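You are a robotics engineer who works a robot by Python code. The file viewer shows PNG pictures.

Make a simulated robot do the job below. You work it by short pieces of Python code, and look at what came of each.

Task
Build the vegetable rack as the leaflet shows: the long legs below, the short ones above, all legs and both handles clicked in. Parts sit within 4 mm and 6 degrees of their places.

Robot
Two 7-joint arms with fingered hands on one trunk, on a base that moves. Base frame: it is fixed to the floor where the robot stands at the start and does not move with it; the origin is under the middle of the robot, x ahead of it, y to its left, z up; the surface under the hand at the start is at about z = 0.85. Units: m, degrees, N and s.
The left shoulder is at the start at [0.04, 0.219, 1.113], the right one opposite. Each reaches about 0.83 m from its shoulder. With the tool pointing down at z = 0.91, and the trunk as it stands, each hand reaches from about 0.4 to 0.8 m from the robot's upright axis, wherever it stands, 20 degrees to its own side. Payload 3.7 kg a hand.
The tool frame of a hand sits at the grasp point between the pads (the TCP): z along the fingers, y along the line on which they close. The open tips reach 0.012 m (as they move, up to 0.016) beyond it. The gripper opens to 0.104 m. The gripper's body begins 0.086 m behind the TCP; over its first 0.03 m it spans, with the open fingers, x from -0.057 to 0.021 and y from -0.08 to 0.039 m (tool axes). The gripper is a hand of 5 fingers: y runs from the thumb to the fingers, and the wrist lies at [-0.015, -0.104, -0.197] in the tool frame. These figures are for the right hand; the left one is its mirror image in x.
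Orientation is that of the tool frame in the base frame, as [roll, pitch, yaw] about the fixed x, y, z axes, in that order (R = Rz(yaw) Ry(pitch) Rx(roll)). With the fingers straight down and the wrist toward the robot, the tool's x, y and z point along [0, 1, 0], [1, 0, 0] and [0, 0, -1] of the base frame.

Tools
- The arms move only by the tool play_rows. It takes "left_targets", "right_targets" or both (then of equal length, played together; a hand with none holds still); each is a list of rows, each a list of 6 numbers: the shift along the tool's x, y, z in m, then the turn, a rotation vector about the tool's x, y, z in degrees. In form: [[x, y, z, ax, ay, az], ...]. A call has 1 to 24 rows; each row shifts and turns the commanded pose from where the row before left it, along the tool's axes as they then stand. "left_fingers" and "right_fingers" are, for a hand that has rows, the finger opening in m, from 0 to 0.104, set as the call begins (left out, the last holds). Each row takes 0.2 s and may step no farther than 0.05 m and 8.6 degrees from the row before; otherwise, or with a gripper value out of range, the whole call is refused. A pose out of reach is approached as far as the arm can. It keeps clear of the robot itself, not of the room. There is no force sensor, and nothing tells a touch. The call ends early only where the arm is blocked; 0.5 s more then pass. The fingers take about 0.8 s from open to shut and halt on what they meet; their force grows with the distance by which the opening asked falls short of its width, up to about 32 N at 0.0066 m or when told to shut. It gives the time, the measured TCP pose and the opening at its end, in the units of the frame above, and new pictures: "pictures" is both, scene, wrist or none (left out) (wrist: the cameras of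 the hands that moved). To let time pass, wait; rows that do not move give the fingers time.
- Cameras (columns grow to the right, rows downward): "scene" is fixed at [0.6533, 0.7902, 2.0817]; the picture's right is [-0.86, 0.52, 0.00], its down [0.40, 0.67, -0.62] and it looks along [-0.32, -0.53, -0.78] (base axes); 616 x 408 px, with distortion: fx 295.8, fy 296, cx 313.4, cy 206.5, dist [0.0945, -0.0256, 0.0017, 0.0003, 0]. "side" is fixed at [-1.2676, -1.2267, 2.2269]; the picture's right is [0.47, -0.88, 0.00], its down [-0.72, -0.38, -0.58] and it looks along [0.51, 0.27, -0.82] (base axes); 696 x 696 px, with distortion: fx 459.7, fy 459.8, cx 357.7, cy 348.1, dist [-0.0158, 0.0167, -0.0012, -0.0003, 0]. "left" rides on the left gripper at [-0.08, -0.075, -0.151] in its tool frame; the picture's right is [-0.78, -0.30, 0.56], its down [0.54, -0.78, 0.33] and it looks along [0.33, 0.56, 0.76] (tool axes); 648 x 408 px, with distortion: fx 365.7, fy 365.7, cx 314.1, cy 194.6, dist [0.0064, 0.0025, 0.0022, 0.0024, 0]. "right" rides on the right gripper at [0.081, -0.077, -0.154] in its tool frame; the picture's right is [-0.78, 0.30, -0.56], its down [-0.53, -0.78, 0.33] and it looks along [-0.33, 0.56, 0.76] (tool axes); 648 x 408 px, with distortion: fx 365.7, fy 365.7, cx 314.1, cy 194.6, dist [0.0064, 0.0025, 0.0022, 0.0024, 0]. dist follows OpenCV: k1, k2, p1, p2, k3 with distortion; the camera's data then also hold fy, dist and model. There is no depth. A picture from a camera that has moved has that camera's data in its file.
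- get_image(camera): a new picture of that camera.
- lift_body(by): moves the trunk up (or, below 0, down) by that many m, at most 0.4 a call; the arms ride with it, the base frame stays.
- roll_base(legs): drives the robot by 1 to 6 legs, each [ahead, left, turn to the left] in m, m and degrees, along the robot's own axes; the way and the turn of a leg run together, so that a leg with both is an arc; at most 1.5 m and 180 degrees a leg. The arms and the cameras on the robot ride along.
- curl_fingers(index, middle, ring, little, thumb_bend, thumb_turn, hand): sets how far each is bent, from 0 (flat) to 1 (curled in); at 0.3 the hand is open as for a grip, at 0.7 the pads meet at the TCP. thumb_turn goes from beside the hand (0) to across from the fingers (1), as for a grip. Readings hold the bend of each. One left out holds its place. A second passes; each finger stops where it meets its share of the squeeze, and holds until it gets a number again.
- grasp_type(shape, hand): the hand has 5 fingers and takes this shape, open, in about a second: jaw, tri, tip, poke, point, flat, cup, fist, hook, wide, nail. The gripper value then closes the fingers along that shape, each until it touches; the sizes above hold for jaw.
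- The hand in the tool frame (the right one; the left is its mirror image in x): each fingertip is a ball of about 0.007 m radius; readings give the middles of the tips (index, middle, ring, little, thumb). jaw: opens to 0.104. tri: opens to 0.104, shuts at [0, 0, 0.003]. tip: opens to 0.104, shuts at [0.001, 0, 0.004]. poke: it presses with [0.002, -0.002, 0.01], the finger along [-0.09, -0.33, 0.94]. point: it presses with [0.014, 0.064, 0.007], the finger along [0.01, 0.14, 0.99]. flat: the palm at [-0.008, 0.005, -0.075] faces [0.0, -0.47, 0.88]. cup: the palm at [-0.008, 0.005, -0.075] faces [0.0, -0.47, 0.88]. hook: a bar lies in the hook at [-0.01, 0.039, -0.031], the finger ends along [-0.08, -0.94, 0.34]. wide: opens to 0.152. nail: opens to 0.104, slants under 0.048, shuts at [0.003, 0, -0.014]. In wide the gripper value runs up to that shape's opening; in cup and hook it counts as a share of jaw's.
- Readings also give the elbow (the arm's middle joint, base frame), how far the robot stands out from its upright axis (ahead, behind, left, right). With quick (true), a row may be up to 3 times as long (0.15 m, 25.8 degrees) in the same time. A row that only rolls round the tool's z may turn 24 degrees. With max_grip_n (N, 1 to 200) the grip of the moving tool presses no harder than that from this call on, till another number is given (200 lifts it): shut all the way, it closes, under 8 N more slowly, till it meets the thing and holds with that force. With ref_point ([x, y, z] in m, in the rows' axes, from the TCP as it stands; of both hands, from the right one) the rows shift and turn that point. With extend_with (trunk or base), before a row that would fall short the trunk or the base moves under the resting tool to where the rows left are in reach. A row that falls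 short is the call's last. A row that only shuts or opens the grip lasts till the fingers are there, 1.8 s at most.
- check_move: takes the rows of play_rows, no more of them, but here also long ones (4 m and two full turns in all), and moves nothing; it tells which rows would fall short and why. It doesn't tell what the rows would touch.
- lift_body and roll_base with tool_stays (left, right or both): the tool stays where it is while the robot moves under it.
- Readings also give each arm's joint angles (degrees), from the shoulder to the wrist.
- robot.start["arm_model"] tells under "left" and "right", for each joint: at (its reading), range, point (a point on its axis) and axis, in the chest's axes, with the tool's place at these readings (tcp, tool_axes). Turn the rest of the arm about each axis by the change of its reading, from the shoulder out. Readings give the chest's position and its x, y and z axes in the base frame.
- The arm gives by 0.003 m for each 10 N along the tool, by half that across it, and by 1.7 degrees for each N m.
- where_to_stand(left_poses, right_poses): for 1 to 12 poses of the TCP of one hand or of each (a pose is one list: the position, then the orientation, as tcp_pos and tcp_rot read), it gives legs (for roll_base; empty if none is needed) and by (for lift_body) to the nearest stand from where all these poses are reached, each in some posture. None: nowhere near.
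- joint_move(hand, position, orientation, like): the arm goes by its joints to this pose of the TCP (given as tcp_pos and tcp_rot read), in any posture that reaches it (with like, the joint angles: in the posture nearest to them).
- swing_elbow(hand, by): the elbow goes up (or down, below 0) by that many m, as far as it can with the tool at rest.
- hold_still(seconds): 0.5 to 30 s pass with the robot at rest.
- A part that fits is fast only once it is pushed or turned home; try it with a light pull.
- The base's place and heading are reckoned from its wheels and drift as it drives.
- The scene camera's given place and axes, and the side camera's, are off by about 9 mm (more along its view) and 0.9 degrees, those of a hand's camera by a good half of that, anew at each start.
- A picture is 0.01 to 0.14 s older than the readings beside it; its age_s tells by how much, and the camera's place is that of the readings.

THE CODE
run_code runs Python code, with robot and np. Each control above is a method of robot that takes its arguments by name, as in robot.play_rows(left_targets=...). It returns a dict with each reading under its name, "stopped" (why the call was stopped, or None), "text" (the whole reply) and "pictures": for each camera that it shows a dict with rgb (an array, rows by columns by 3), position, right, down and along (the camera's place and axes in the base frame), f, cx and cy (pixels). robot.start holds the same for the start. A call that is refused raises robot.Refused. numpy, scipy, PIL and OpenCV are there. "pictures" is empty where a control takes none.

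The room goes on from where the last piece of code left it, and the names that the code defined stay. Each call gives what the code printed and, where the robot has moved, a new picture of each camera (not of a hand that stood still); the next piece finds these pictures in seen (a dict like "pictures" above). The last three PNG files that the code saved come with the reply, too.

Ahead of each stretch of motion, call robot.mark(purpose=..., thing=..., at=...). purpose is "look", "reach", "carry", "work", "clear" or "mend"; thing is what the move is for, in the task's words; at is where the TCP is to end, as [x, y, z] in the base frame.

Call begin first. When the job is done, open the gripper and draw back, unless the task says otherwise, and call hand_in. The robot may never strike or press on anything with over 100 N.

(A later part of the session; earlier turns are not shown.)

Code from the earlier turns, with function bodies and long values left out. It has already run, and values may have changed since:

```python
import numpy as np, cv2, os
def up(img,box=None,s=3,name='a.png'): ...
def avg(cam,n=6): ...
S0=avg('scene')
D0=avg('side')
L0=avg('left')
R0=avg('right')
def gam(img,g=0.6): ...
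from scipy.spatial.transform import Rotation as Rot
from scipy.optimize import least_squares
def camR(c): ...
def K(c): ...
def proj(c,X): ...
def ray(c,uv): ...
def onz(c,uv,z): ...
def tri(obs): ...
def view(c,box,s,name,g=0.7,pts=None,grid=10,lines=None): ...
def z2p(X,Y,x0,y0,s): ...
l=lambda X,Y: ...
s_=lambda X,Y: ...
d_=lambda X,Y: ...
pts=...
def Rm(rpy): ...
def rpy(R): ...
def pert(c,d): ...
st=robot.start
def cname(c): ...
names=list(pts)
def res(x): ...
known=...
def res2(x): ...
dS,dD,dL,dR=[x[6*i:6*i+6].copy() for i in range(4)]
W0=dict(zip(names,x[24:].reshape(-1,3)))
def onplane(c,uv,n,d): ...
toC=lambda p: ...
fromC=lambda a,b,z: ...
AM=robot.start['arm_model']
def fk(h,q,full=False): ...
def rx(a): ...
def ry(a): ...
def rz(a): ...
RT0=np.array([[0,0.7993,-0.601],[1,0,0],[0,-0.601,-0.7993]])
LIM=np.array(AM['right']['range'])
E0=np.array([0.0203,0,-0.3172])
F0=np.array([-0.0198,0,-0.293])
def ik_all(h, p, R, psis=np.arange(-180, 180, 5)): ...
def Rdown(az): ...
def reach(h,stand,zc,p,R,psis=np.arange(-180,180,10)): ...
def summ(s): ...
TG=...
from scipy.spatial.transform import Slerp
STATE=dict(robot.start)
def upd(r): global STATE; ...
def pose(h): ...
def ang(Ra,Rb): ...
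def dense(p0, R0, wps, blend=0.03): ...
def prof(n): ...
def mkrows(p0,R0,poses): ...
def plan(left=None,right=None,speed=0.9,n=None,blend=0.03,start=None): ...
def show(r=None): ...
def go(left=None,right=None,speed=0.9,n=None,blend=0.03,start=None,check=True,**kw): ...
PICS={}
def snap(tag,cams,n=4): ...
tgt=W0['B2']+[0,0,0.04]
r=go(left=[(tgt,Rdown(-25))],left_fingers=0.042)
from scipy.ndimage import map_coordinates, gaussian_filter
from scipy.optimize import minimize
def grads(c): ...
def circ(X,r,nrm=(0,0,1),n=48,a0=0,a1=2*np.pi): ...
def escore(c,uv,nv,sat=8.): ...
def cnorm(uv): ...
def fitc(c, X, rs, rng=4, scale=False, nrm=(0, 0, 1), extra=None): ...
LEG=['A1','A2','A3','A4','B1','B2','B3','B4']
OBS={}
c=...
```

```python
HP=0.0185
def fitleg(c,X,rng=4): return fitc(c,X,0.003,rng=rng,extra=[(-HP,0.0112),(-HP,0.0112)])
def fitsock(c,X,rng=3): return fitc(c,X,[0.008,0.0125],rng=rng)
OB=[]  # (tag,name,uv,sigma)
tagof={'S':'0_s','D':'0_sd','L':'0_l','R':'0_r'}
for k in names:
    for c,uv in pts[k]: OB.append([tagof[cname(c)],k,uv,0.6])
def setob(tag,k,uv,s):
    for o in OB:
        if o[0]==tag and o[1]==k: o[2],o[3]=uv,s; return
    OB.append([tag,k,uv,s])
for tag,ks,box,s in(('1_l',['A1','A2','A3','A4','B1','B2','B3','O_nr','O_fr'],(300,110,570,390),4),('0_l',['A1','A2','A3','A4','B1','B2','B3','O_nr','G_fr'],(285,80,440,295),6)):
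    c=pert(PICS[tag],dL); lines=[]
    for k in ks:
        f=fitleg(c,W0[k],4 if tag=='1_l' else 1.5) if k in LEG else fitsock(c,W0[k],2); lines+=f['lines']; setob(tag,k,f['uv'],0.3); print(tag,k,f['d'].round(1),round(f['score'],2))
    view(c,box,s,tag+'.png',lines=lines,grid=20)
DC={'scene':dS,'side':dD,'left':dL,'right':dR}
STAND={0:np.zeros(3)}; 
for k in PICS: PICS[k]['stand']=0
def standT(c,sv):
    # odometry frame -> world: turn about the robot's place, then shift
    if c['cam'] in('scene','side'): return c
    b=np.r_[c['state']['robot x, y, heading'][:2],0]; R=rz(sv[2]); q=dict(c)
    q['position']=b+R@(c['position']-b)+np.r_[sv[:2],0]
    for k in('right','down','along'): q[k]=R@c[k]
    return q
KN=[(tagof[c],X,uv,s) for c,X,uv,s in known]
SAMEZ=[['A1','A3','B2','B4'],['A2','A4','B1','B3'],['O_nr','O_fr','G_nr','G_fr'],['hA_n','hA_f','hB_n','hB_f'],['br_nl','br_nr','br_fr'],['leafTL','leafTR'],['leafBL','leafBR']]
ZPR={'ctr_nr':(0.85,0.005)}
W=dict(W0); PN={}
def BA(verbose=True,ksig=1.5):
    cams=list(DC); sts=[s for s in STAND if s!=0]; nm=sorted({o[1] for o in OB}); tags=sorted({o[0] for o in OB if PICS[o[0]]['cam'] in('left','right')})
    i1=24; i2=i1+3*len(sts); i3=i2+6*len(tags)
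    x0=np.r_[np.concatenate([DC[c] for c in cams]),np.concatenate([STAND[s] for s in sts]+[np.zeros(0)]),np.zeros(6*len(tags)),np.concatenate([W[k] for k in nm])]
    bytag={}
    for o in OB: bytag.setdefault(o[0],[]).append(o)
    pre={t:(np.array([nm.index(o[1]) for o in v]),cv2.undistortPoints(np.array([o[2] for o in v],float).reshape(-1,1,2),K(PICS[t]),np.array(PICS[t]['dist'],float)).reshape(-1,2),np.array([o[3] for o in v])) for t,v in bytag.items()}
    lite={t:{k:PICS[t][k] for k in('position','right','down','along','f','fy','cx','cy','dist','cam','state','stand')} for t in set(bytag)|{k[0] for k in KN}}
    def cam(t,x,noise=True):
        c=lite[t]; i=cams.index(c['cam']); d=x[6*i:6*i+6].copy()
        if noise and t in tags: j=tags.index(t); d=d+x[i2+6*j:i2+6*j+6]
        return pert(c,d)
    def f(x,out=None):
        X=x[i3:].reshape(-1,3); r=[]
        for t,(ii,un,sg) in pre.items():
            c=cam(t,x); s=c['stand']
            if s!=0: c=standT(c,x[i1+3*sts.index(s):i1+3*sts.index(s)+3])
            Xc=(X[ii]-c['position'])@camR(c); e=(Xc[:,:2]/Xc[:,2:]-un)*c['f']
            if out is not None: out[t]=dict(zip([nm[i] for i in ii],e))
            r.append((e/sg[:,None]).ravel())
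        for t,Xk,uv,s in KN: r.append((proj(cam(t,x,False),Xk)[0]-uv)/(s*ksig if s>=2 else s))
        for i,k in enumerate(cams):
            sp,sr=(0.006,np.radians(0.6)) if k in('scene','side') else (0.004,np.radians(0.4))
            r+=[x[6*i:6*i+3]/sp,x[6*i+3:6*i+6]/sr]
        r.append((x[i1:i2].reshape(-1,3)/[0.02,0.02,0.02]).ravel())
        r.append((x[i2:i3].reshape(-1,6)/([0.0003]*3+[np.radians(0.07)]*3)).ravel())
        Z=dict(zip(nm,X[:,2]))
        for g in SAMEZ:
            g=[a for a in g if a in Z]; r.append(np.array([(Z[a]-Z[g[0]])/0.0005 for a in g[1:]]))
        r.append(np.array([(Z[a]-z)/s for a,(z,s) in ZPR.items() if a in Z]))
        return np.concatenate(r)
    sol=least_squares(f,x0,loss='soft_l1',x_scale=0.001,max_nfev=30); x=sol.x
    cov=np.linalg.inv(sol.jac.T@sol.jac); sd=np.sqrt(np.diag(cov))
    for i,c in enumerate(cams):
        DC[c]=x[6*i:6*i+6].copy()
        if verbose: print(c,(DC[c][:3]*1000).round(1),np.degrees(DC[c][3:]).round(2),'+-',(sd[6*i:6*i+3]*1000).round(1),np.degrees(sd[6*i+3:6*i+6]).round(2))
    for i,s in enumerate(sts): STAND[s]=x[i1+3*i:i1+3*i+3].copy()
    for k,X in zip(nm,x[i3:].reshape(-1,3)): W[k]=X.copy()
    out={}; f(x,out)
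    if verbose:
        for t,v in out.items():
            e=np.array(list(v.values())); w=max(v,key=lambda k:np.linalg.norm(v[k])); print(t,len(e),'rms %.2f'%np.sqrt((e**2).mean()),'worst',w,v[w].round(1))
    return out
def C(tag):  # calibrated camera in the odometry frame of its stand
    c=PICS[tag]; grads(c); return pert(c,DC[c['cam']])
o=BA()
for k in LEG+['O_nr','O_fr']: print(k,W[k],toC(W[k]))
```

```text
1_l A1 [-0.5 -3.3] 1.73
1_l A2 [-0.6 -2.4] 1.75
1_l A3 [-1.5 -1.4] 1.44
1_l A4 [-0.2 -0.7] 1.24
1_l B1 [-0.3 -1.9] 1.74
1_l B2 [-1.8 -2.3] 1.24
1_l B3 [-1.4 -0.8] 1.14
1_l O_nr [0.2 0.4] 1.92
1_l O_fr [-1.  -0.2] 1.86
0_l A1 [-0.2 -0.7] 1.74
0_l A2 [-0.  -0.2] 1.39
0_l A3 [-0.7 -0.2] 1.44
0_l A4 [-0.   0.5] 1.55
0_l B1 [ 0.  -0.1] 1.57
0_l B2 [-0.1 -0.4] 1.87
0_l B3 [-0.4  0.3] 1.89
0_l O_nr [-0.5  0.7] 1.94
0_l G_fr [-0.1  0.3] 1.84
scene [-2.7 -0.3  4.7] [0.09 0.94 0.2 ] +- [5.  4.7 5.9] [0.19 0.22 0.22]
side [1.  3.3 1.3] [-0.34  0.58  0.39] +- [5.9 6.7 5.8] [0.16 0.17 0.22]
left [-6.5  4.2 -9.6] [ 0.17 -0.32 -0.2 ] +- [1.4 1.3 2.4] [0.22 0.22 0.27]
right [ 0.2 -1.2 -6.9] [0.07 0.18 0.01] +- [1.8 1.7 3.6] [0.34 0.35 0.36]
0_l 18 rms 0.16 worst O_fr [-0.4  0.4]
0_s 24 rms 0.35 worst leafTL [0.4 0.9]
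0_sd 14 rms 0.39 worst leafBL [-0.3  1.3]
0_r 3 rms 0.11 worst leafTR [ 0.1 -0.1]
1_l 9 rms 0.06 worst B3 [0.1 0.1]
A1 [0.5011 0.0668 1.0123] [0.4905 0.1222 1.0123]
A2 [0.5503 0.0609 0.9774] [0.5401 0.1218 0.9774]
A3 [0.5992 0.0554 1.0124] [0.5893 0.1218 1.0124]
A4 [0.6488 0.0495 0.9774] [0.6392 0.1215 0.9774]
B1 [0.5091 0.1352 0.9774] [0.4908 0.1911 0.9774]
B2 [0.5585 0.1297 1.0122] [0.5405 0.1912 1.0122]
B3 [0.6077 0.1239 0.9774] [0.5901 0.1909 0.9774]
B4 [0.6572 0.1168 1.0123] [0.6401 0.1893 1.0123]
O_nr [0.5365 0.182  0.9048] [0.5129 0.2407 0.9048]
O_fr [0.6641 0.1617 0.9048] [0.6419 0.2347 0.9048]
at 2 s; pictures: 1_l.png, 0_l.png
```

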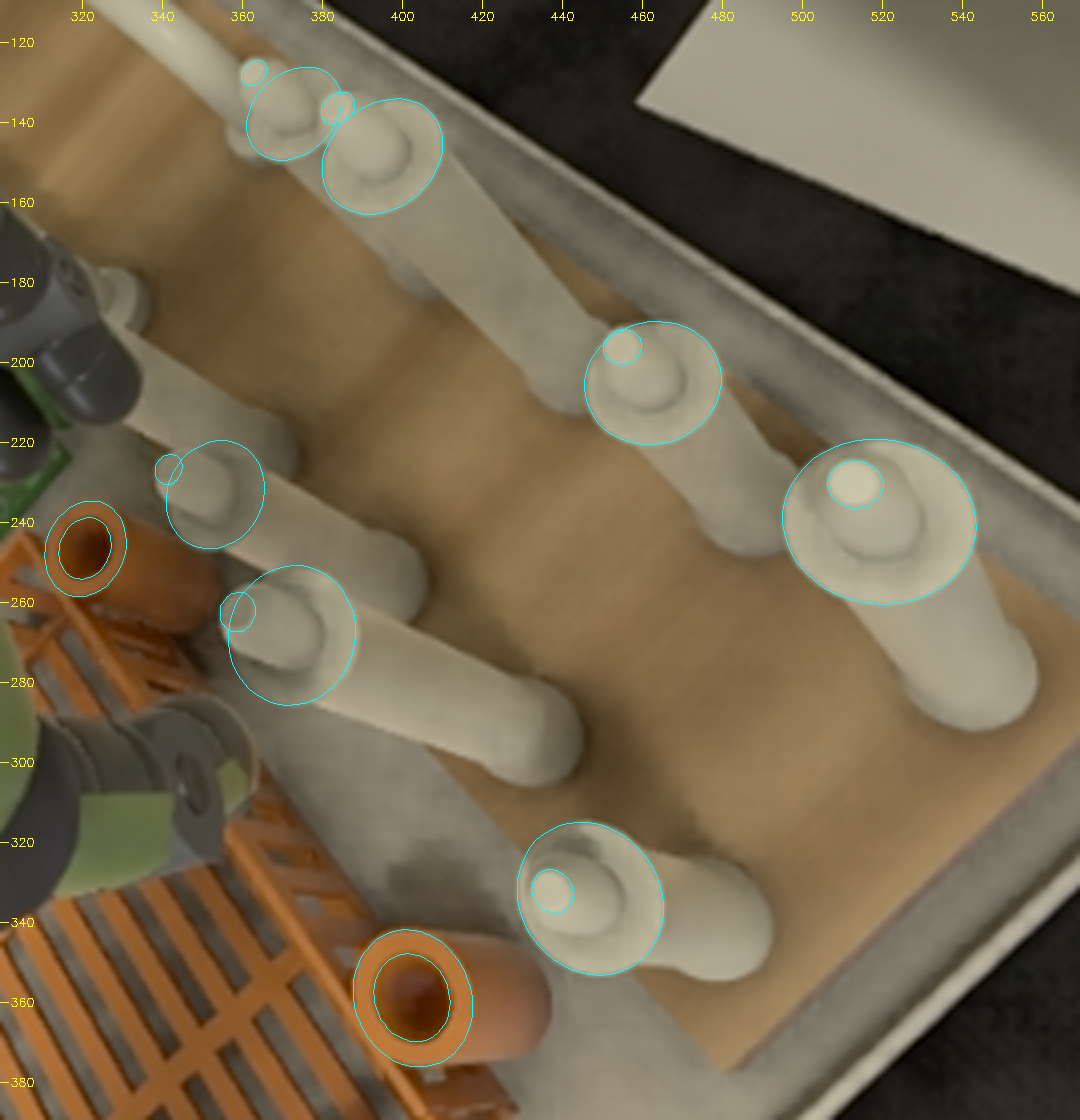

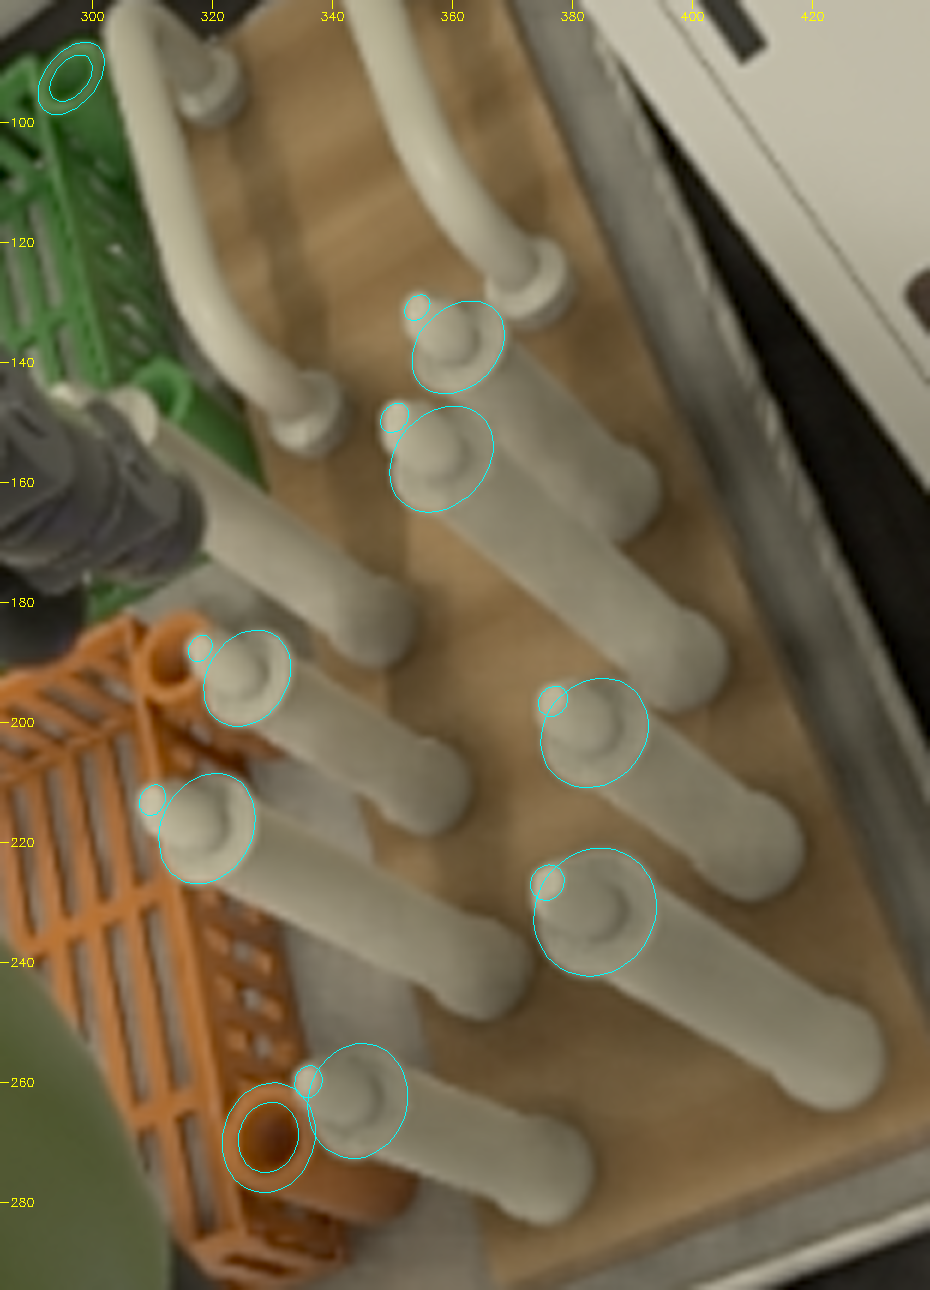

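```python
import copy
bak=(copy.deepcopy(DC),copy.deepcopy(W))
o=BA(ksig=50); print(W['B2'],W['A1'],W['A4'],np.linalg.norm(W['A1']-W['A3']),np.linalg.norm(W['O_nr']-W['O_fr']))
o=BA(ksig=3); print(W['B2'],W['A1'],W['A4'],np.linalg.norm(W['A1']-W['A3']),np.linalg.norm(W['O_nr']-W['O_fr']))
def sil(c,A,B,r,n=20):
    A=np.array(A);B=np.array(B); ax=(B-A)/np.linalg.norm(B-A); v=c['position']-A; v=v-(v@ax)*ax; d=np.linalg.norm(v); v/=d; s=np.cross(ax,v)
    ca=r/d; out=[]
    for sg in(1,-1):
        o=r*(ca*v+sg*np.sqrt(1-ca*ca)*s); out.append(proj(c,A+o+np.outer(np.linspace(0,1,n),B-A)))
    return out
c=C('1_l'); lines=[]
for k in('A1','A2','B1','B2','B3'):
    X=W[k]; sc=[]
    for zb in np.arange(0.865,0.890,0.001):
        U=proj(c,circ([X[0],X[1],zb],0.0112)); N=cnorm(U); dirn=proj(c,[X[0],X[1],zb])[0]-proj(c,X)[0]; m=(U-U.mean(0))@dirn>0
        sc.append(escore(c,U[m],N[m]).mean())
    zb=0.865+0.001*np.argmax(sc); 
    sr=[]
    for r_ in np.arange(0.007,0.011,0.0002):
        S=sil(c,[X[0],X[1],0.885],[X[0],X[1],X[2]-0.05],r_); sr.append(np.mean([escore(c,u,cnorm(u)[5]).mean() for u in S]))
    rs=0.007+0.0002*np.argmax(sr); print(k,zb,X[2]-zb,rs)
    lines+=[proj(c,circ([X[0],X[1],zb],0.0112))]+sil(c,[X[0],X[1],0.885],[X[0],X[1],X[2]-0.025],rs)
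p,R=pose('left')
view(c,(270,170,570,370),4,'l.png',lines=lines,pts=proj(c,p+np.array(STATE['left_fingertips'])@R.T),grid=20)
```

```text
scene [-2.2  0.3  7.8] [ 0.19  0.95 -0.05] +- [5.2 4.7 7.6] [0.21 0.24 0.25]
side [0.9 1.6 0.9] [-0.44  0.65  0.26] +- [5.9 6.  5.8] [0.16 0.17 0.23]
left [-1.8  4.6 -8.5] [-0.03 -0.42 -0.4 ] +- [2.3 2.1 2.8] [0.24 0.24 0.33]
right [ 0.6 -0.4 -6. ] [-0.02  0.08 -0.05] +- [2.9 3.  4.5] [0.34 0.34 0.38]
0_l 18 rms 0.15 worst O_fr [-0.4  0.4]
0_s 24 rms 0.34 worst leafTL [0.8 0.5]
0_sd 14 rms 0.37 worst leafBL [-0.2  1.3]
0_r 3 rms 0.09 worst leafBR [0.1 0.1]
1_l 9 rms 0.06 worst O_nr [-0.1  0. ]
[0.556  0.128  1.0089] [0.499  0.0648 1.009 ] [0.6466 0.0483 0.9742] 0.09868154727870881 0.12909315276230657
scene [-2.3 -0.2  6. ] [0.13 0.94 0.1 ] +- [5.  4.7 6.6] [0.2  0.23 0.23]
side [0.9 2.8 1.2] [-0.37  0.61  0.33] +- [5.9 6.5 5.8] [0.16 0.17 0.22]
left [-4.7  4.3 -9.4] [ 0.09 -0.36 -0.27] +- [2.  1.6 2.7] [0.23 0.23 0.3 ]
right [ 0.5 -1.2 -7.1] [ 0.03  0.13 -0.02] +- [2.2 2.2 4.3] [0.34 0.34 0.37]
0_l 18 rms 0.15 worst O_fr [-0.4  0.4]
0_s 24 rms 0.34 worst leafTL [0.6 0.7]
0_sd 14 rms 0.38 worst leafBL [-0.3  1.3]
0_r 3 rms 0.10 worst leafTR [ 0.1 -0.1]
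1_l 9 rms 0.06 worst B3 [0.1 0.1]
[0.5575 0.1291 1.0111] [0.5002 0.0661 1.0112] [0.6479 0.049  0.9763] 0.09878334563863146 0.12918066460169372
A1 0.879 0.13216305264446992 0.0092
A2 0.879 0.09732631867120489 0.0094
B1 0.876 0.10032457193544841 0.009600000000000001
B2 0.874 0.1370590029492066 0.009600000000000001
B3 0.874 0.1022870228826458 0.0098
at 2 s; pictures: l.png
```

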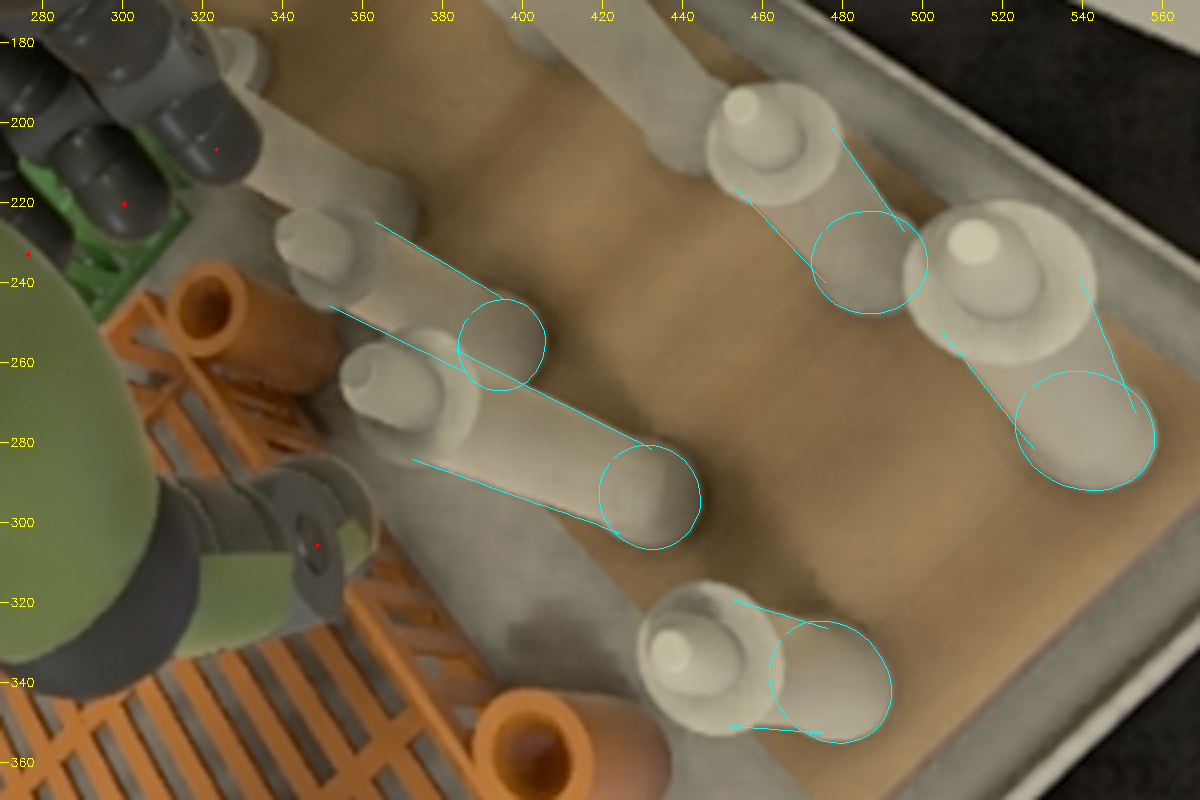

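```python
Rg=Rdown(-25); g=W['B2']-[0,0,0.038]-Rg@np.array([0.002,0,0])
r=go(left=[(g+[0,0,0.05],Rg),(g,Rg)],speed=0.5,blend=0.01)
show()
def snap(tag,cams,n=4):
    for c in cams:
        q=avg(c,n); q['cam']=c; q['state']=dict(STATE); q['stand']=CUR; PICS[tag+'_'+c[0]+('d' if c=='side' else '')]=q
CUR=0
snap('2',['left'])
c=C('2_l'); lines=[]
for k in ['A1','A2','A3','A4','B1','O_nr']:
    f=fitleg(c,W[k],4) if k in LEG else fitsock(c,W[k],3); lines+=f['lines']; print(k,f['d'].round(1),round(f['score'],2))
    OBS['2_l',k]=f
X=W['B2']; lines+=sil(c,[X[0],X[1],0.88],X-[0,0,0.025],0.0094)+[proj(c,circ(X-[0,0,HP],0.0112))]
p,R=pose('left')
view(c,(240,80,648,408),3,'l.png',lines=lines,pts=proj(c,p+np.array(STATE['left_fingertips'])@R.T),grid=20)
```

```text
left rows 5 err mm [-0.2 -0.2  2.5] deg 0.22
t=4.1 stopped: None base [-0.0016, -0.006, 0.0] chest [0.0013, -0.0008, 1.1117]
  left [0.5564, 0.1271, 0.9756] [-179.9, -0.2, 65.0] w 0.0422 q [92.1, 41.7, -81.4, 97.8, 73.1, -68.3, 33.7] el [0.2901, 0.4158, 1.1233]
  right [0.3549, -0.3417, 1.0917] [-179.8, -0.1, 90.0] w 0.1034 q [60.2, 76.1, -12.6, 127.5, -93.5, 106.6, -138.6] el [0.1226, -0.5257, 1.0912]
A1 [4.5 1.7] 1.57
A2 [3.5 1.8] 0.95
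A3 [3.9 1.7] 1.4
A4 [2.6 1. ] 0.95
B1 [3.5 1.7] 1.8
O_nr [2.9 1.5] 1.89
at 4 s; pictures: scene, left, side, l.png
```

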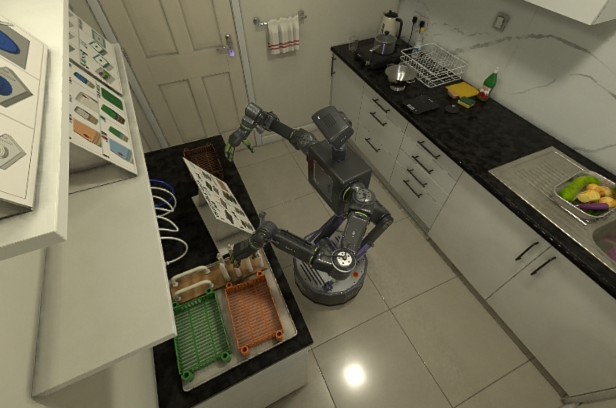

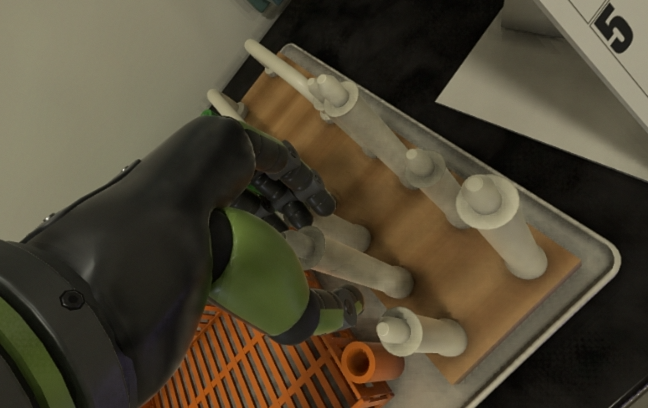

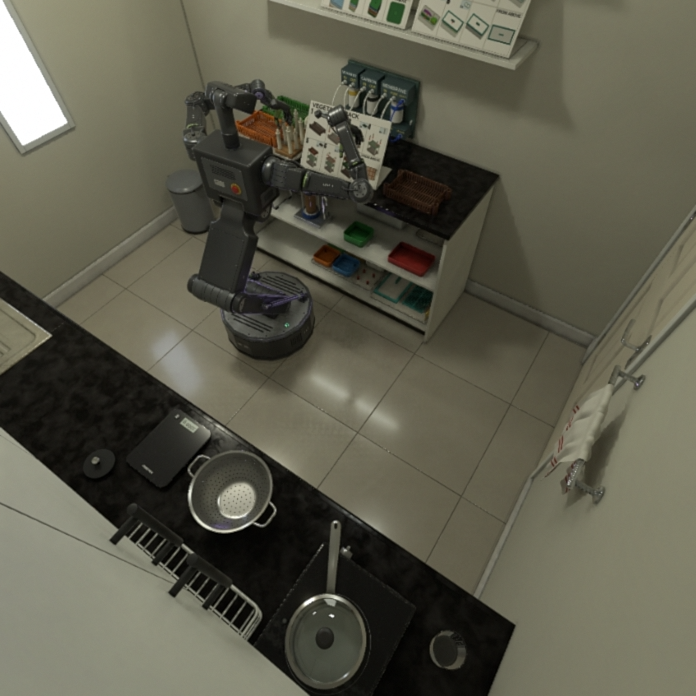

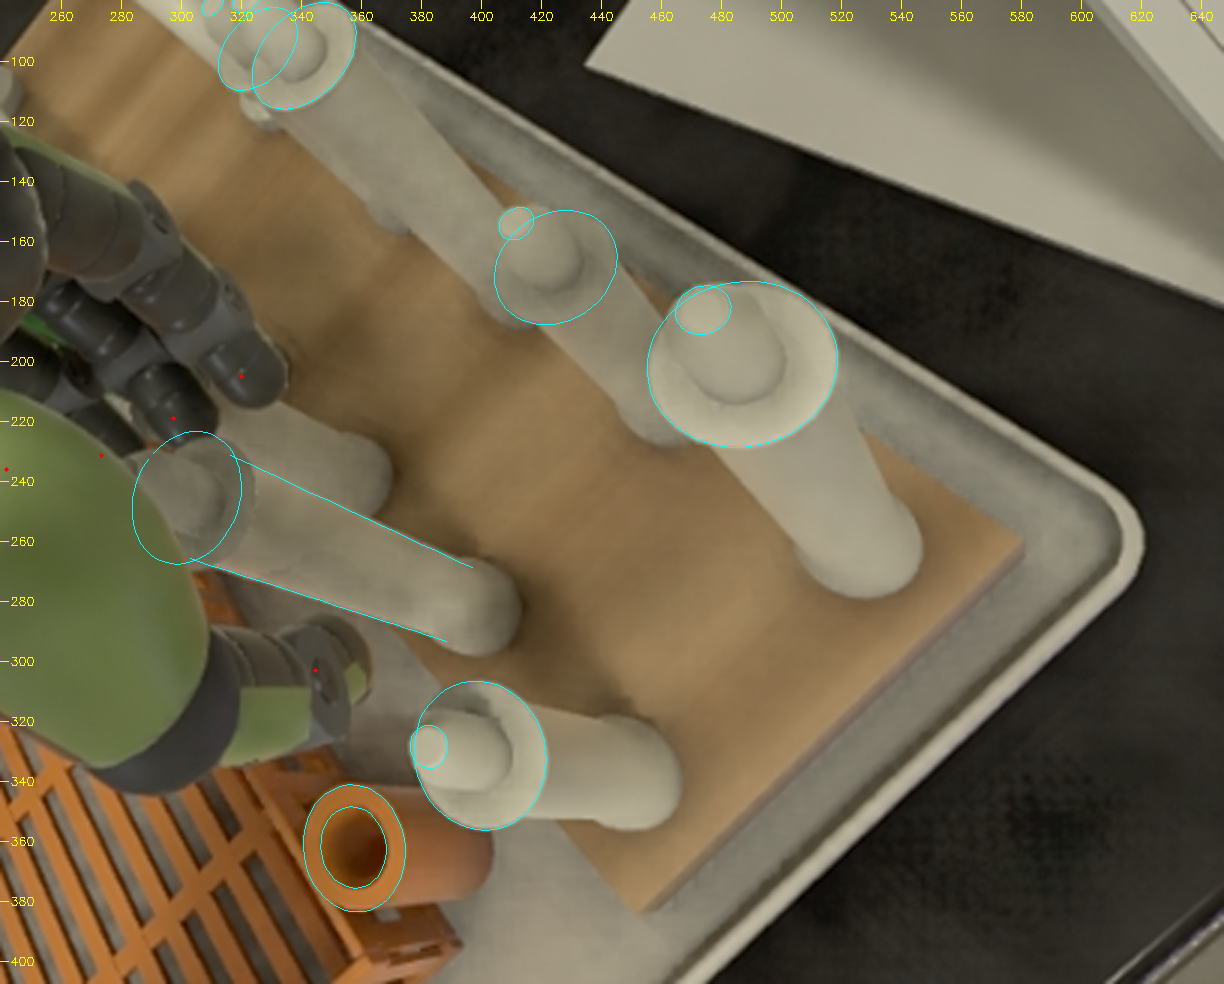

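```python
for t in('0_l','1_l','2_l','0_r'):
    c=PICS[t]; h=c['cam']; p=np.array(c['state'][h+'_tcp_pos']); R=Rm(c['state'][h+'_tcp_rot'])
    print(t,R.T@(c['position']-p),(R.T@camR(c)).T.round(4).tolist(),c['age_s'])
for i in range(3):
    r=robot.get_image(camera='left'); c=r['pictures']['left']; print(c['position'],c['along'],c['age_s'],r['taken'],r['text'])
c=seen['left']; print(c['position'],c['along'])
print(PICS['2_l']['position'],PICS['2_l']['along'])
print(cv2.phaseCorrelate(seen['left']['rgb'][:,400:].mean(2).astype(np.float64),PICS['2_l']['rgbf'][:,400:].mean(2).astype(np.float64)))
```

```text
0_l [-0.0796 -0.0762 -0.1501] [[-0.7741, -0.297, 0.559], [0.5371, -0.7755, 0.3318], [0.3349, 0.5571, 0.7599]] 0.03
1_l [-0.0792 -0.0749 -0.1519] [[-0.7763, -0.2947, 0.5573], [0.5341, -0.7771, 0.3329], [0.3349, 0.5561, 0.7607]] 0.047
2_l [-0.0803 -0.077  -0.1518] [[-0.7774, -0.2963, 0.5548], [0.5342, -0.7767, 0.3336], [0.3321, 0.5558, 0.7621]] 0.03
0_r [ 0.0823 -0.0768 -0.1533] [[-0.7752, 0.2952, -0.5584], [-0.5351, -0.7768, 0.3321], [-0.3357, 0.5563, 0.7602]] 0.029
[0.4527 0.0863 1.1273] [ 0.6439  0.0691 -0.7619] 0.03  taken
[0.4527 0.0863 1.1273] [ 0.6439  0.0691 -0.7619] 0.03  taken
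[0.4527 0.0863 1.1273] [ 0.6439  0.0691 -0.7619] 0.03  taken
[0.4527 0.0863 1.1273] [ 0.6439  0.0691 -0.7619]
[0.4527 0.0863 1.1273] [ 0.6439  0.0691 -0.7619]
((0.03346566006307228, -0.017173298793153435), 1.0097940873520757)
at 4 s; pictures: none, as the robot has not moved
```

```python
def orth(R): u,s,vt=np.linalg.svd(R); return u@vt
CT={'left':(np.array([-0.0798,-0.0754,-0.1512]),orth(np.array([[-0.7755,-0.296,0.5575],[0.5351,-0.7766,0.3326],[0.3344,0.5564,0.7607]]).T)),
    'right':(np.array([0.0812,-0.0768,-0.1538]),orth(np.array([[-0.7755,0.296,-0.5575],[-0.5351,-0.7766,0.3326],[-0.3344,0.5564,0.7607]]).T))}
def fuse(q):
    if q['cam'] not in CT or 'raw' in q: return
    h=q['cam']; p=np.array(q['state'][h+'_tcp_pos']); R=Rm(q['state'][h+'_tcp_rot'])
    q['raw']=(q['position'].copy(),camR(q))
    Rt=orth(R+camR(q)@CT[h][1].T); pt=(p+q['position']-Rt@CT[h][0])/2
    q['tcp']=(pt,Rt); q['position']=pt+Rt@CT[h][0]; q['right'],q['down'],q['along']=(Rt@CT[h][1]).T
for q in PICS.values(): fuse(q)
def snap(tag,cams,n=4):
    for c in cams:
        q=avg(c,n); q['cam']=c; q['state']=dict(STATE); q['stand']=CUR; fuse(q); PICS[tag+'_'+c[0]+('d' if c=='side' else '')]=q
def CTool(tag):  # the calibrated camera in its tool frame
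    q=dict(C(tag)); pt,Rt=PICS[tag]['tcp']; q['position']=Rt.T@(q['position']-pt)
    for k in('right','down','along'): q[k]=Rt.T@q[k]
    return q
DIST=[('A1','A3',0.1),('A2','A4',0.1),('B1','B3',0.1),('A1','B1',0.07),('A2','B2',0.07),('A3','B3',0.07),('O_nr','O_fr',0.13),('G_nr','G_fr',0.13),('hA_n','hA_f',0.13),('hB_n','hB_f',0.13)]
def BA(verbose=True,ksig=3,usedist=True):
    cams=list(DC); sts=[s for s in STAND if s!=0]; nm=sorted({o[1] for o in OB}); tags=sorted({o[0] for o in OB if PICS[o[0]]['cam'] in('left','right')})
    i1=24; i2=i1+3*len(sts); i3=i2+6*len(tags)
    x0=np.r_[np.concatenate([DC[c] for c in cams]),np.concatenate([STAND[s] for s in sts]+[np.zeros(0)]),np.concatenate([PN.get(t,np.zeros(6)) for t in tags]),np.concatenate([W[k] for k in nm])]
    bytag={}
    for o in OB: bytag.setdefault(o[0],[]).append(o)
    pre={t:(np.array([nm.index(o[1]) for o in v]),cv2.undistortPoints(np.array([o[2] for o in v],float).reshape(-1,1,2),K(PICS[t]),np.array(PICS[t]['dist'],float)).reshape(-1,2),np.array([o[3] for o in v])) for t,v in bytag.items()}
    T=list(pre); P0=np.array([PICS[t]['position'] for t in T]); R0_=np.array([camR(PICS[t]) for t in T]); ci=np.array([cams.index(PICS[t]['cam']) for t in T])
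    ni=np.array([tags.index(t) if t in tags else -1 for t in T]); si=np.array([sts.index(PICS[t]['stand']) if (t in tags and PICS[t]['stand']!=0) else -1 for t in T])
    B=np.array([np.r_[PICS[t]['state']['robot x, y, heading'][:2],0] for t in T])
    oi=np.concatenate([[j]*len(pre[t][0]) for j,t in enumerate(T)]); pi=np.concatenate([pre[t][0] for t in T]); UN=np.vstack([pre[t][1] for t in T]); SG=np.concatenate([pre[t][2] for t in T]); FF=np.array([PICS[t]['f'] for t in T])[oi]
    kn=[(t,Xk,cv2.undistortPoints(np.array(uv,float).reshape(-1,1,2),K(PICS[t]),np.array(PICS[t]['dist'],float)).ravel(),s) for t,Xk,uv,s in KN]
    def f(x,out=None):
        X=x[i3:].reshape(-1,3); d=x[:24].reshape(4,6)[ci]; N=np.vstack([x[i2:i3].reshape(-1,6),np.zeros(6)])[ni]; Sv=np.vstack([x[i1:i2].reshape(-1,3),np.zeros(3)])[si]
        Pc=P0+np.einsum('nij,nj->ni',R0_,d[:,:3]); Rc=R0_@Rot.from_rotvec(d[:,3:]).as_matrix()
        Pn=Pc+N[:,:3]; Rn=Rot.from_rotvec(N[:,3:]).as_matrix()@Rc
        Rs=Rot.from_rotvec(np.c_[0*Sv[:,:2],Sv[:,2]]).as_matrix(); Pn=B+np.einsum('nij,nj->ni',Rs,Pn-B)+np.c_[Sv[:,:2],0*Sv[:,2]]; Rn=Rs@Rn
        Xc=np.einsum('nij,ni->nj',Rn[oi],X[pi]-Pn[oi]); e=(Xc[:,:2]/Xc[:,2:]-UN)*FF[:,None]
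        if out is not None:
            for j,i,ee in zip(oi,pi,e): out.setdefault(T[j],{})[nm[i]]=ee
        r=[(e/SG[:,None]).ravel()]
        for t,Xk,un,s in kn:
            j=T.index(t); xc=(Xk-Pc[j])@Rc[j]; r.append((xc[:2]/xc[2]-un)*PICS[t]['f']/(s*ksig if s>=2 else s))
        for i,k in enumerate(cams):
            sp,sr=(np.array([.005,.005,.008]),np.radians(0.6)) if k in('scene','side') else (np.array([.003,.003,.005]),np.radians(0.4))
            r+=[x[6*i:6*i+3]/sp,x[6*i+3:6*i+6]/sr]
        r.append((x[i1:i2].reshape(-1,3)/[0.03,0.03,0.03]).ravel())
        r.append((x[i2:i3].reshape(-1,6)/([0.0005]*3+[np.radians(0.08)]*3)).ravel())
        XX=dict(zip(nm,X))
        for g in SAMEZ:
            g=[a for a in g if a in XX]; r.append(np.array([(XX[a][2]-XX[g[0]][2])/0.0005 for a in g[1:]]))
        r.append(np.array([(XX[a][2]-z)/s for a,(z,s) in ZPR.items() if a in XX]))
        if usedist: r.append(np.array([(np.linalg.norm(XX[a]-XX[b])-d_)/0.0004 for a,b,d_ in DIST if a in XX and b in XX]))
        return np.concatenate(r)
    sol=least_squares(f,x0,loss='soft_l1',f_scale=2,x_scale=0.001,max_nfev=30); x=sol.x
    sd=np.sqrt(np.diag(np.linalg.pinv(sol.jac.T@sol.jac)))
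    for i,c in enumerate(cams):
        DC[c]=x[6*i:6*i+6].copy()
        if verbose and c in CT: print(c,(DC[c][:3]*1000).round(1),np.degrees(DC[c][3:]).round(2),'+-',(sd[6*i:6*i+3]*1000).round(1),np.degrees(sd[6*i+3:6*i+6]).round(2))
    for i,s in enumerate(sts): STAND[s]=x[i1+3*i:i1+3*i+3].copy()
    for i,t in enumerate(tags): PN[t]=x[i2+6*i:i2+6*i+6].copy()
    for k,X in zip(nm,x[i3:].reshape(-1,3)): W[k]=X.copy()
    out={}; f(x,out)
    if verbose:
        for t,v in out.items():
            e=np.array(list(v.values())); w=max(v,key=lambda k:np.linalg.norm(v[k])); rms=np.sqrt((e**2).mean())
            if t in tags and (rms>0.3 or PICS[t]['stand']==CUR): print(t,len(e),'rms %.2f'%rms,'worst',w,v[w].round(1),'pose noise',(PN[t][:3]*1000).round(1),np.degrees(PN[t][3:]).round(2))
    return out
def C(tag):
    c=PICS[tag]; grads(c); q=pert(c,DC[c['cam']])
    return q
def CW(tag):  # in the world frame, with the picture's own correction
    q=C(tag)
    if tag in PN:
        n=PN[tag]; R=Rot.from_rotvec(n[3:]).as_matrix(); q['position']=q['position']+n[:3]
        for k in('right','down','along'): q[k]=R@q[k]
    return standT(q,STAND[q['stand']])
def intool(tag,X):
    cw=CW(tag); ct=CTool(tag); return ct['position']+((np.array(X)-cw['position'])@camR(cw))@camR(ct).T
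for k in ['A1','A2','A3','B1','O_nr']: setob('2_l',k,OBS['2_l',k]['uv'],0.3)
o=BA(usedist=False); print(intool('2_l',W['B2']),np.linalg.norm(W['A1']-W['A3']),np.linalg.norm(W['O_nr']-W['O_fr']),np.linalg.norm(W['A1']-W['B1']))
o=BA(); print(intool('2_l',W['B2']),W['B2'],W['A1'])
```

```text
left [ -4.5   4.4 -10.2] [ 0.   -0.36 -0.33] +- [1.6 1.4 2.2] [0.2  0.19 0.26]
right [ 0.2 -1.1 -7.1] [ 0.06  0.12 -0.05] +- [1.9 2.  3.3] [0.32 0.31 0.36]
0_l 18 rms 0.17 worst O_fr [-0.4  0.3] pose noise [-0.4 -0.2 -0.1] [-0.01  0.05 -0.  ]
0_r 3 rms 0.11 worst leafTR [ 0.1 -0.1] pose noise [-0.   0.   0.1] [-0.01 -0.   -0.  ]
1_l 9 rms 0.10 worst A1 [-0.1 -0.2] pose noise [ 0.3 -0.  -0.3] [0.02 0.02 0.  ]
2_l 5 rms 0.12 worst A3 [-0.3 -0.1] pose noise [-0.1  0.1  0.4] [-0.03 -0.07  0.01]
[ 0.0023  0.0003 -0.0338] 0.09895936808690498 0.12966393643401658 0.07762703044572061
left [-4.1  5.7 -8.4] [ 0.3  -0.52 -0.55] +- [1.6 1.3 2.1] [0.2  0.2  0.28]
right [ 0.2 -1.1 -6.8] [ 0.09  0.14 -0.06] +- [1.9 2.  3.3] [0.32 0.31 0.36]
0_l 18 rms 0.25 worst A2 [-0.6  0.4] pose noise [-0.5 -0.1 -0.4] [-0.02  0.11 -0.02]
0_r 3 rms 0.11 worst leafTR [ 0.1 -0.1] pose noise [-0.   0.   0.1] [-0.01 -0.01  0.  ]
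1_l 9 rms 0.26 worst A2 [0.2 0.6] pose noise [ 0.   0.1 -0.2] [-0.01 -0.01  0.01]
2_l 5 rms 0.19 worst A2 [-0.2 -0.5] pose noise [ 0.2 -0.   0.6] [-0.03 -0.1   0.02]
[ 0.0028  0.0007 -0.0326] [0.5578 0.1292 1.0091] [0.5007 0.0661 1.0092]
at 4 s; pictures: none, as the robot has not moved
```

```python
import inspect
DIST=[d for d in DIST if d[0][0]==d[1][0]]
o=BA(verbose=False)
r=upd(robot.play_rows(left_targets=[[0]*6],left_fingers=0.0))
show(); print(r['left_fingertips'],r['left_bend'])
snap('3',['left'])
def legview(tag,name,lines=None,box=None):
    h=PICS[tag]['cam']; ct=CTool(tag)
    box=box or ((250,180,470,350) if h=='left' else (160,180,380,350))
    view(ct,box,6,name,lines=lines,pts=proj(ct,PICS[tag]['state'][h+'_fingertips']),grid=20)
legview('3_l','l3.png')
if 0.012<r['left_gripper_width']<0.026:
    p,R=pose('left')
    robot.mark(purpose='carry',thing='long leg',at=[float(a) for a in fromC(0.43,0.36,1.15)])
    r=go(left=[(p+[0,0,0.13],R)],n=8)
    show(); print(r['left_fingertips'],r['left_bend'])
    snap('4',['left']); legview('4_l','l4.png')
```

```text
t=6.2 stopped: None base [-0.0016, -0.006, 0.0] chest [0.0013, -0.0008, 1.1117]
  left [0.5566, 0.1269, 0.9758] [180.0, -0.2, 65.0] w 0.0075 q [92.1, 41.7, -81.4, 97.8, 73.0, -68.2, 33.7] el [0.2901, 0.4158, 1.1233]
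  right [0.3549, -0.3416, 1.0917] [-179.8, -0.1, 90.0] w 0.1034 q [60.2, 76.1, -12.5, 127.5, -93.5, 106.6, -138.6] el [0.1226, -0.5257, 1.0912]
[[-0.0067, 0.0101, 0.0044], [0.0119, 0.0119, 0.0046], [0.0265, 0.0042, 0.0003], [0.0428, 0.0064, -0.0118], [0.0006, -0.0135, 0.0018]] [0.67, 0.66, 0.71, 0.71, 0.64, 1.0]
at 6 s; pictures: scene, left, side, l3.png
```

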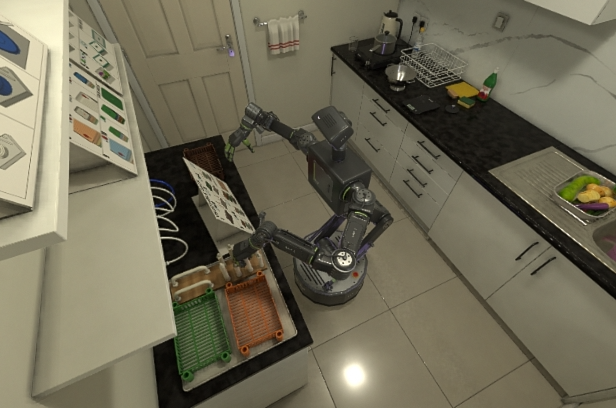

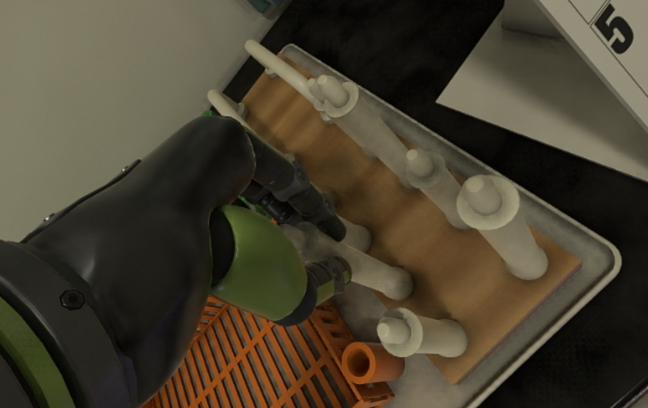

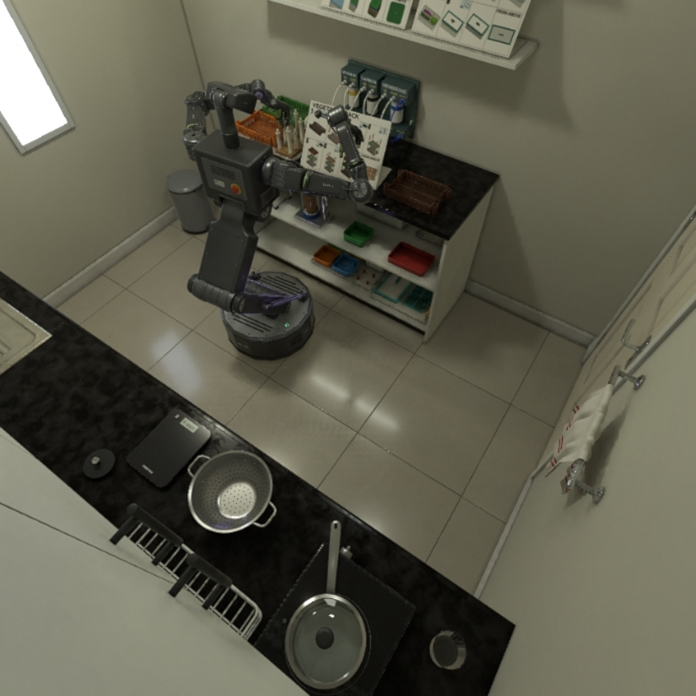

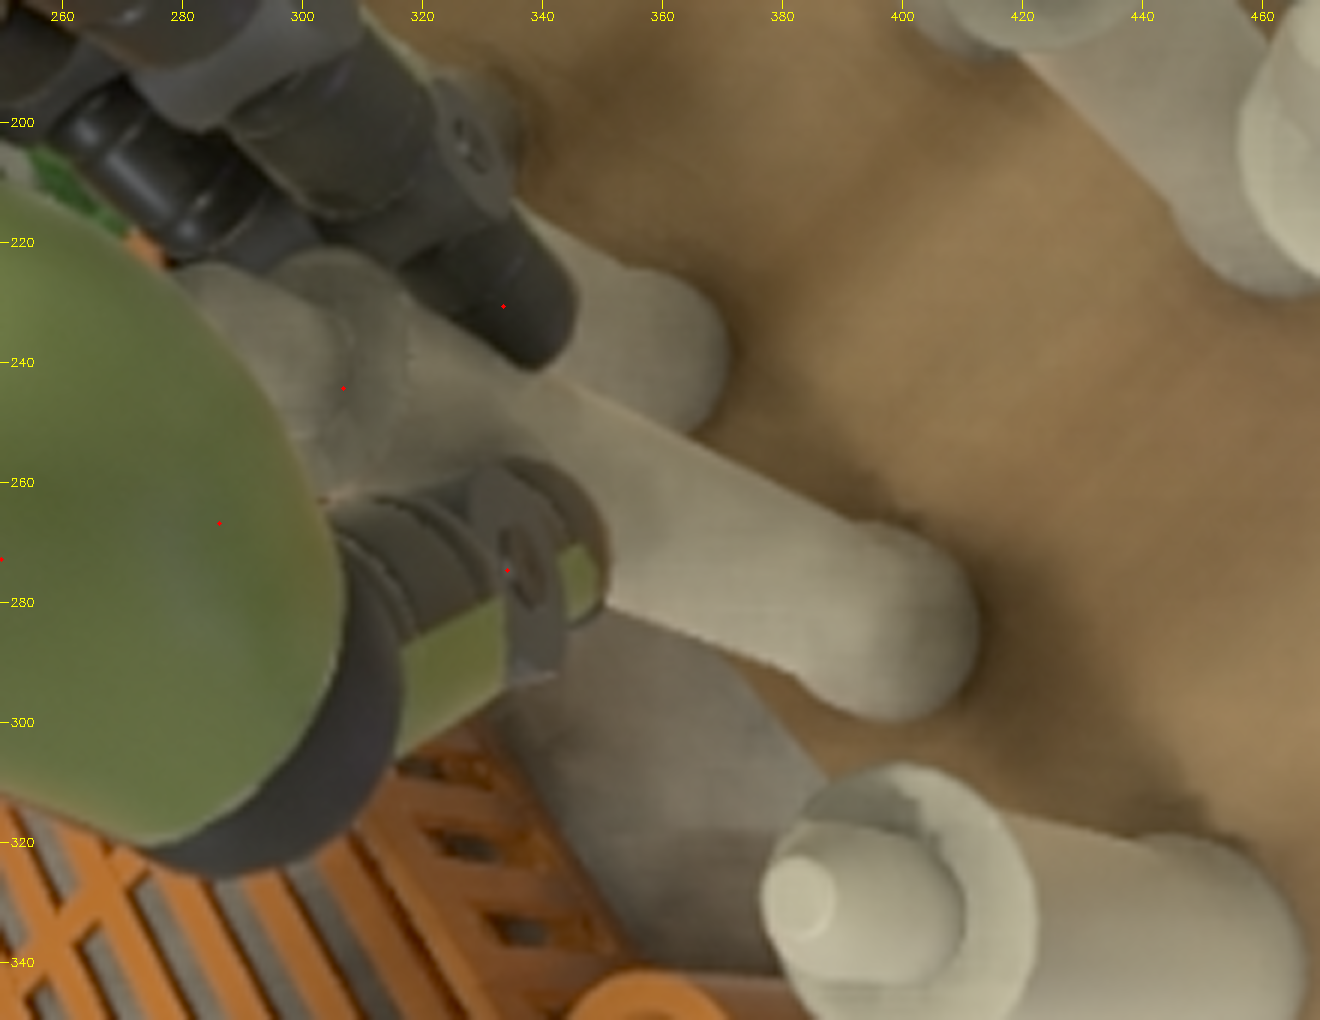

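```python
p,R=pose('left')
robot.mark(purpose='carry',thing='long leg',at=[float(a) for a in fromC(0.43,0.36,1.15)])
r=go(left=[(p+[0,0,0.13],R)],n=8)
show(); print(r['left_fingertips'],r['left_bend'])
snap('4',['left']); legview('4_l','l4.png')
```

```text
left rows 8 err mm [ 1.   0.8 -0.1] deg 0.10
t=8.4 stopped: None base [-0.0016, -0.006, 0.0] chest [0.0009, -0.0014, 1.1104]
  left [0.5576, 0.1277, 1.1057] [-179.9, -0.2, 65.0] w 0.0038 q [104.8, 36.3, -75.5, 86.8, 84.1, -80.8, 27.2] el [0.2994, 0.3894, 1.1867]
  right [0.355, -0.3417, 1.0916] [-179.8, -0.1, 90.0] w 0.1034 q [60.8, 75.7, -12.8, 127.3, -93.5, 107.1, -138.6] el [0.1207, -0.5241, 1.0884]
[[-0.0046, 0.0035, 0.0039], [0.0092, -0.001, -0.0008], [0.0268, 0.0025, -0.0002], [0.0422, 0.0037, -0.0119], [-0.0023, -0.005, 0.0007]] [0.71, 0.73, 0.71, 0.71, 0.68, 1.0]
at 9 s; pictures: scene, left, side, l4.png
```

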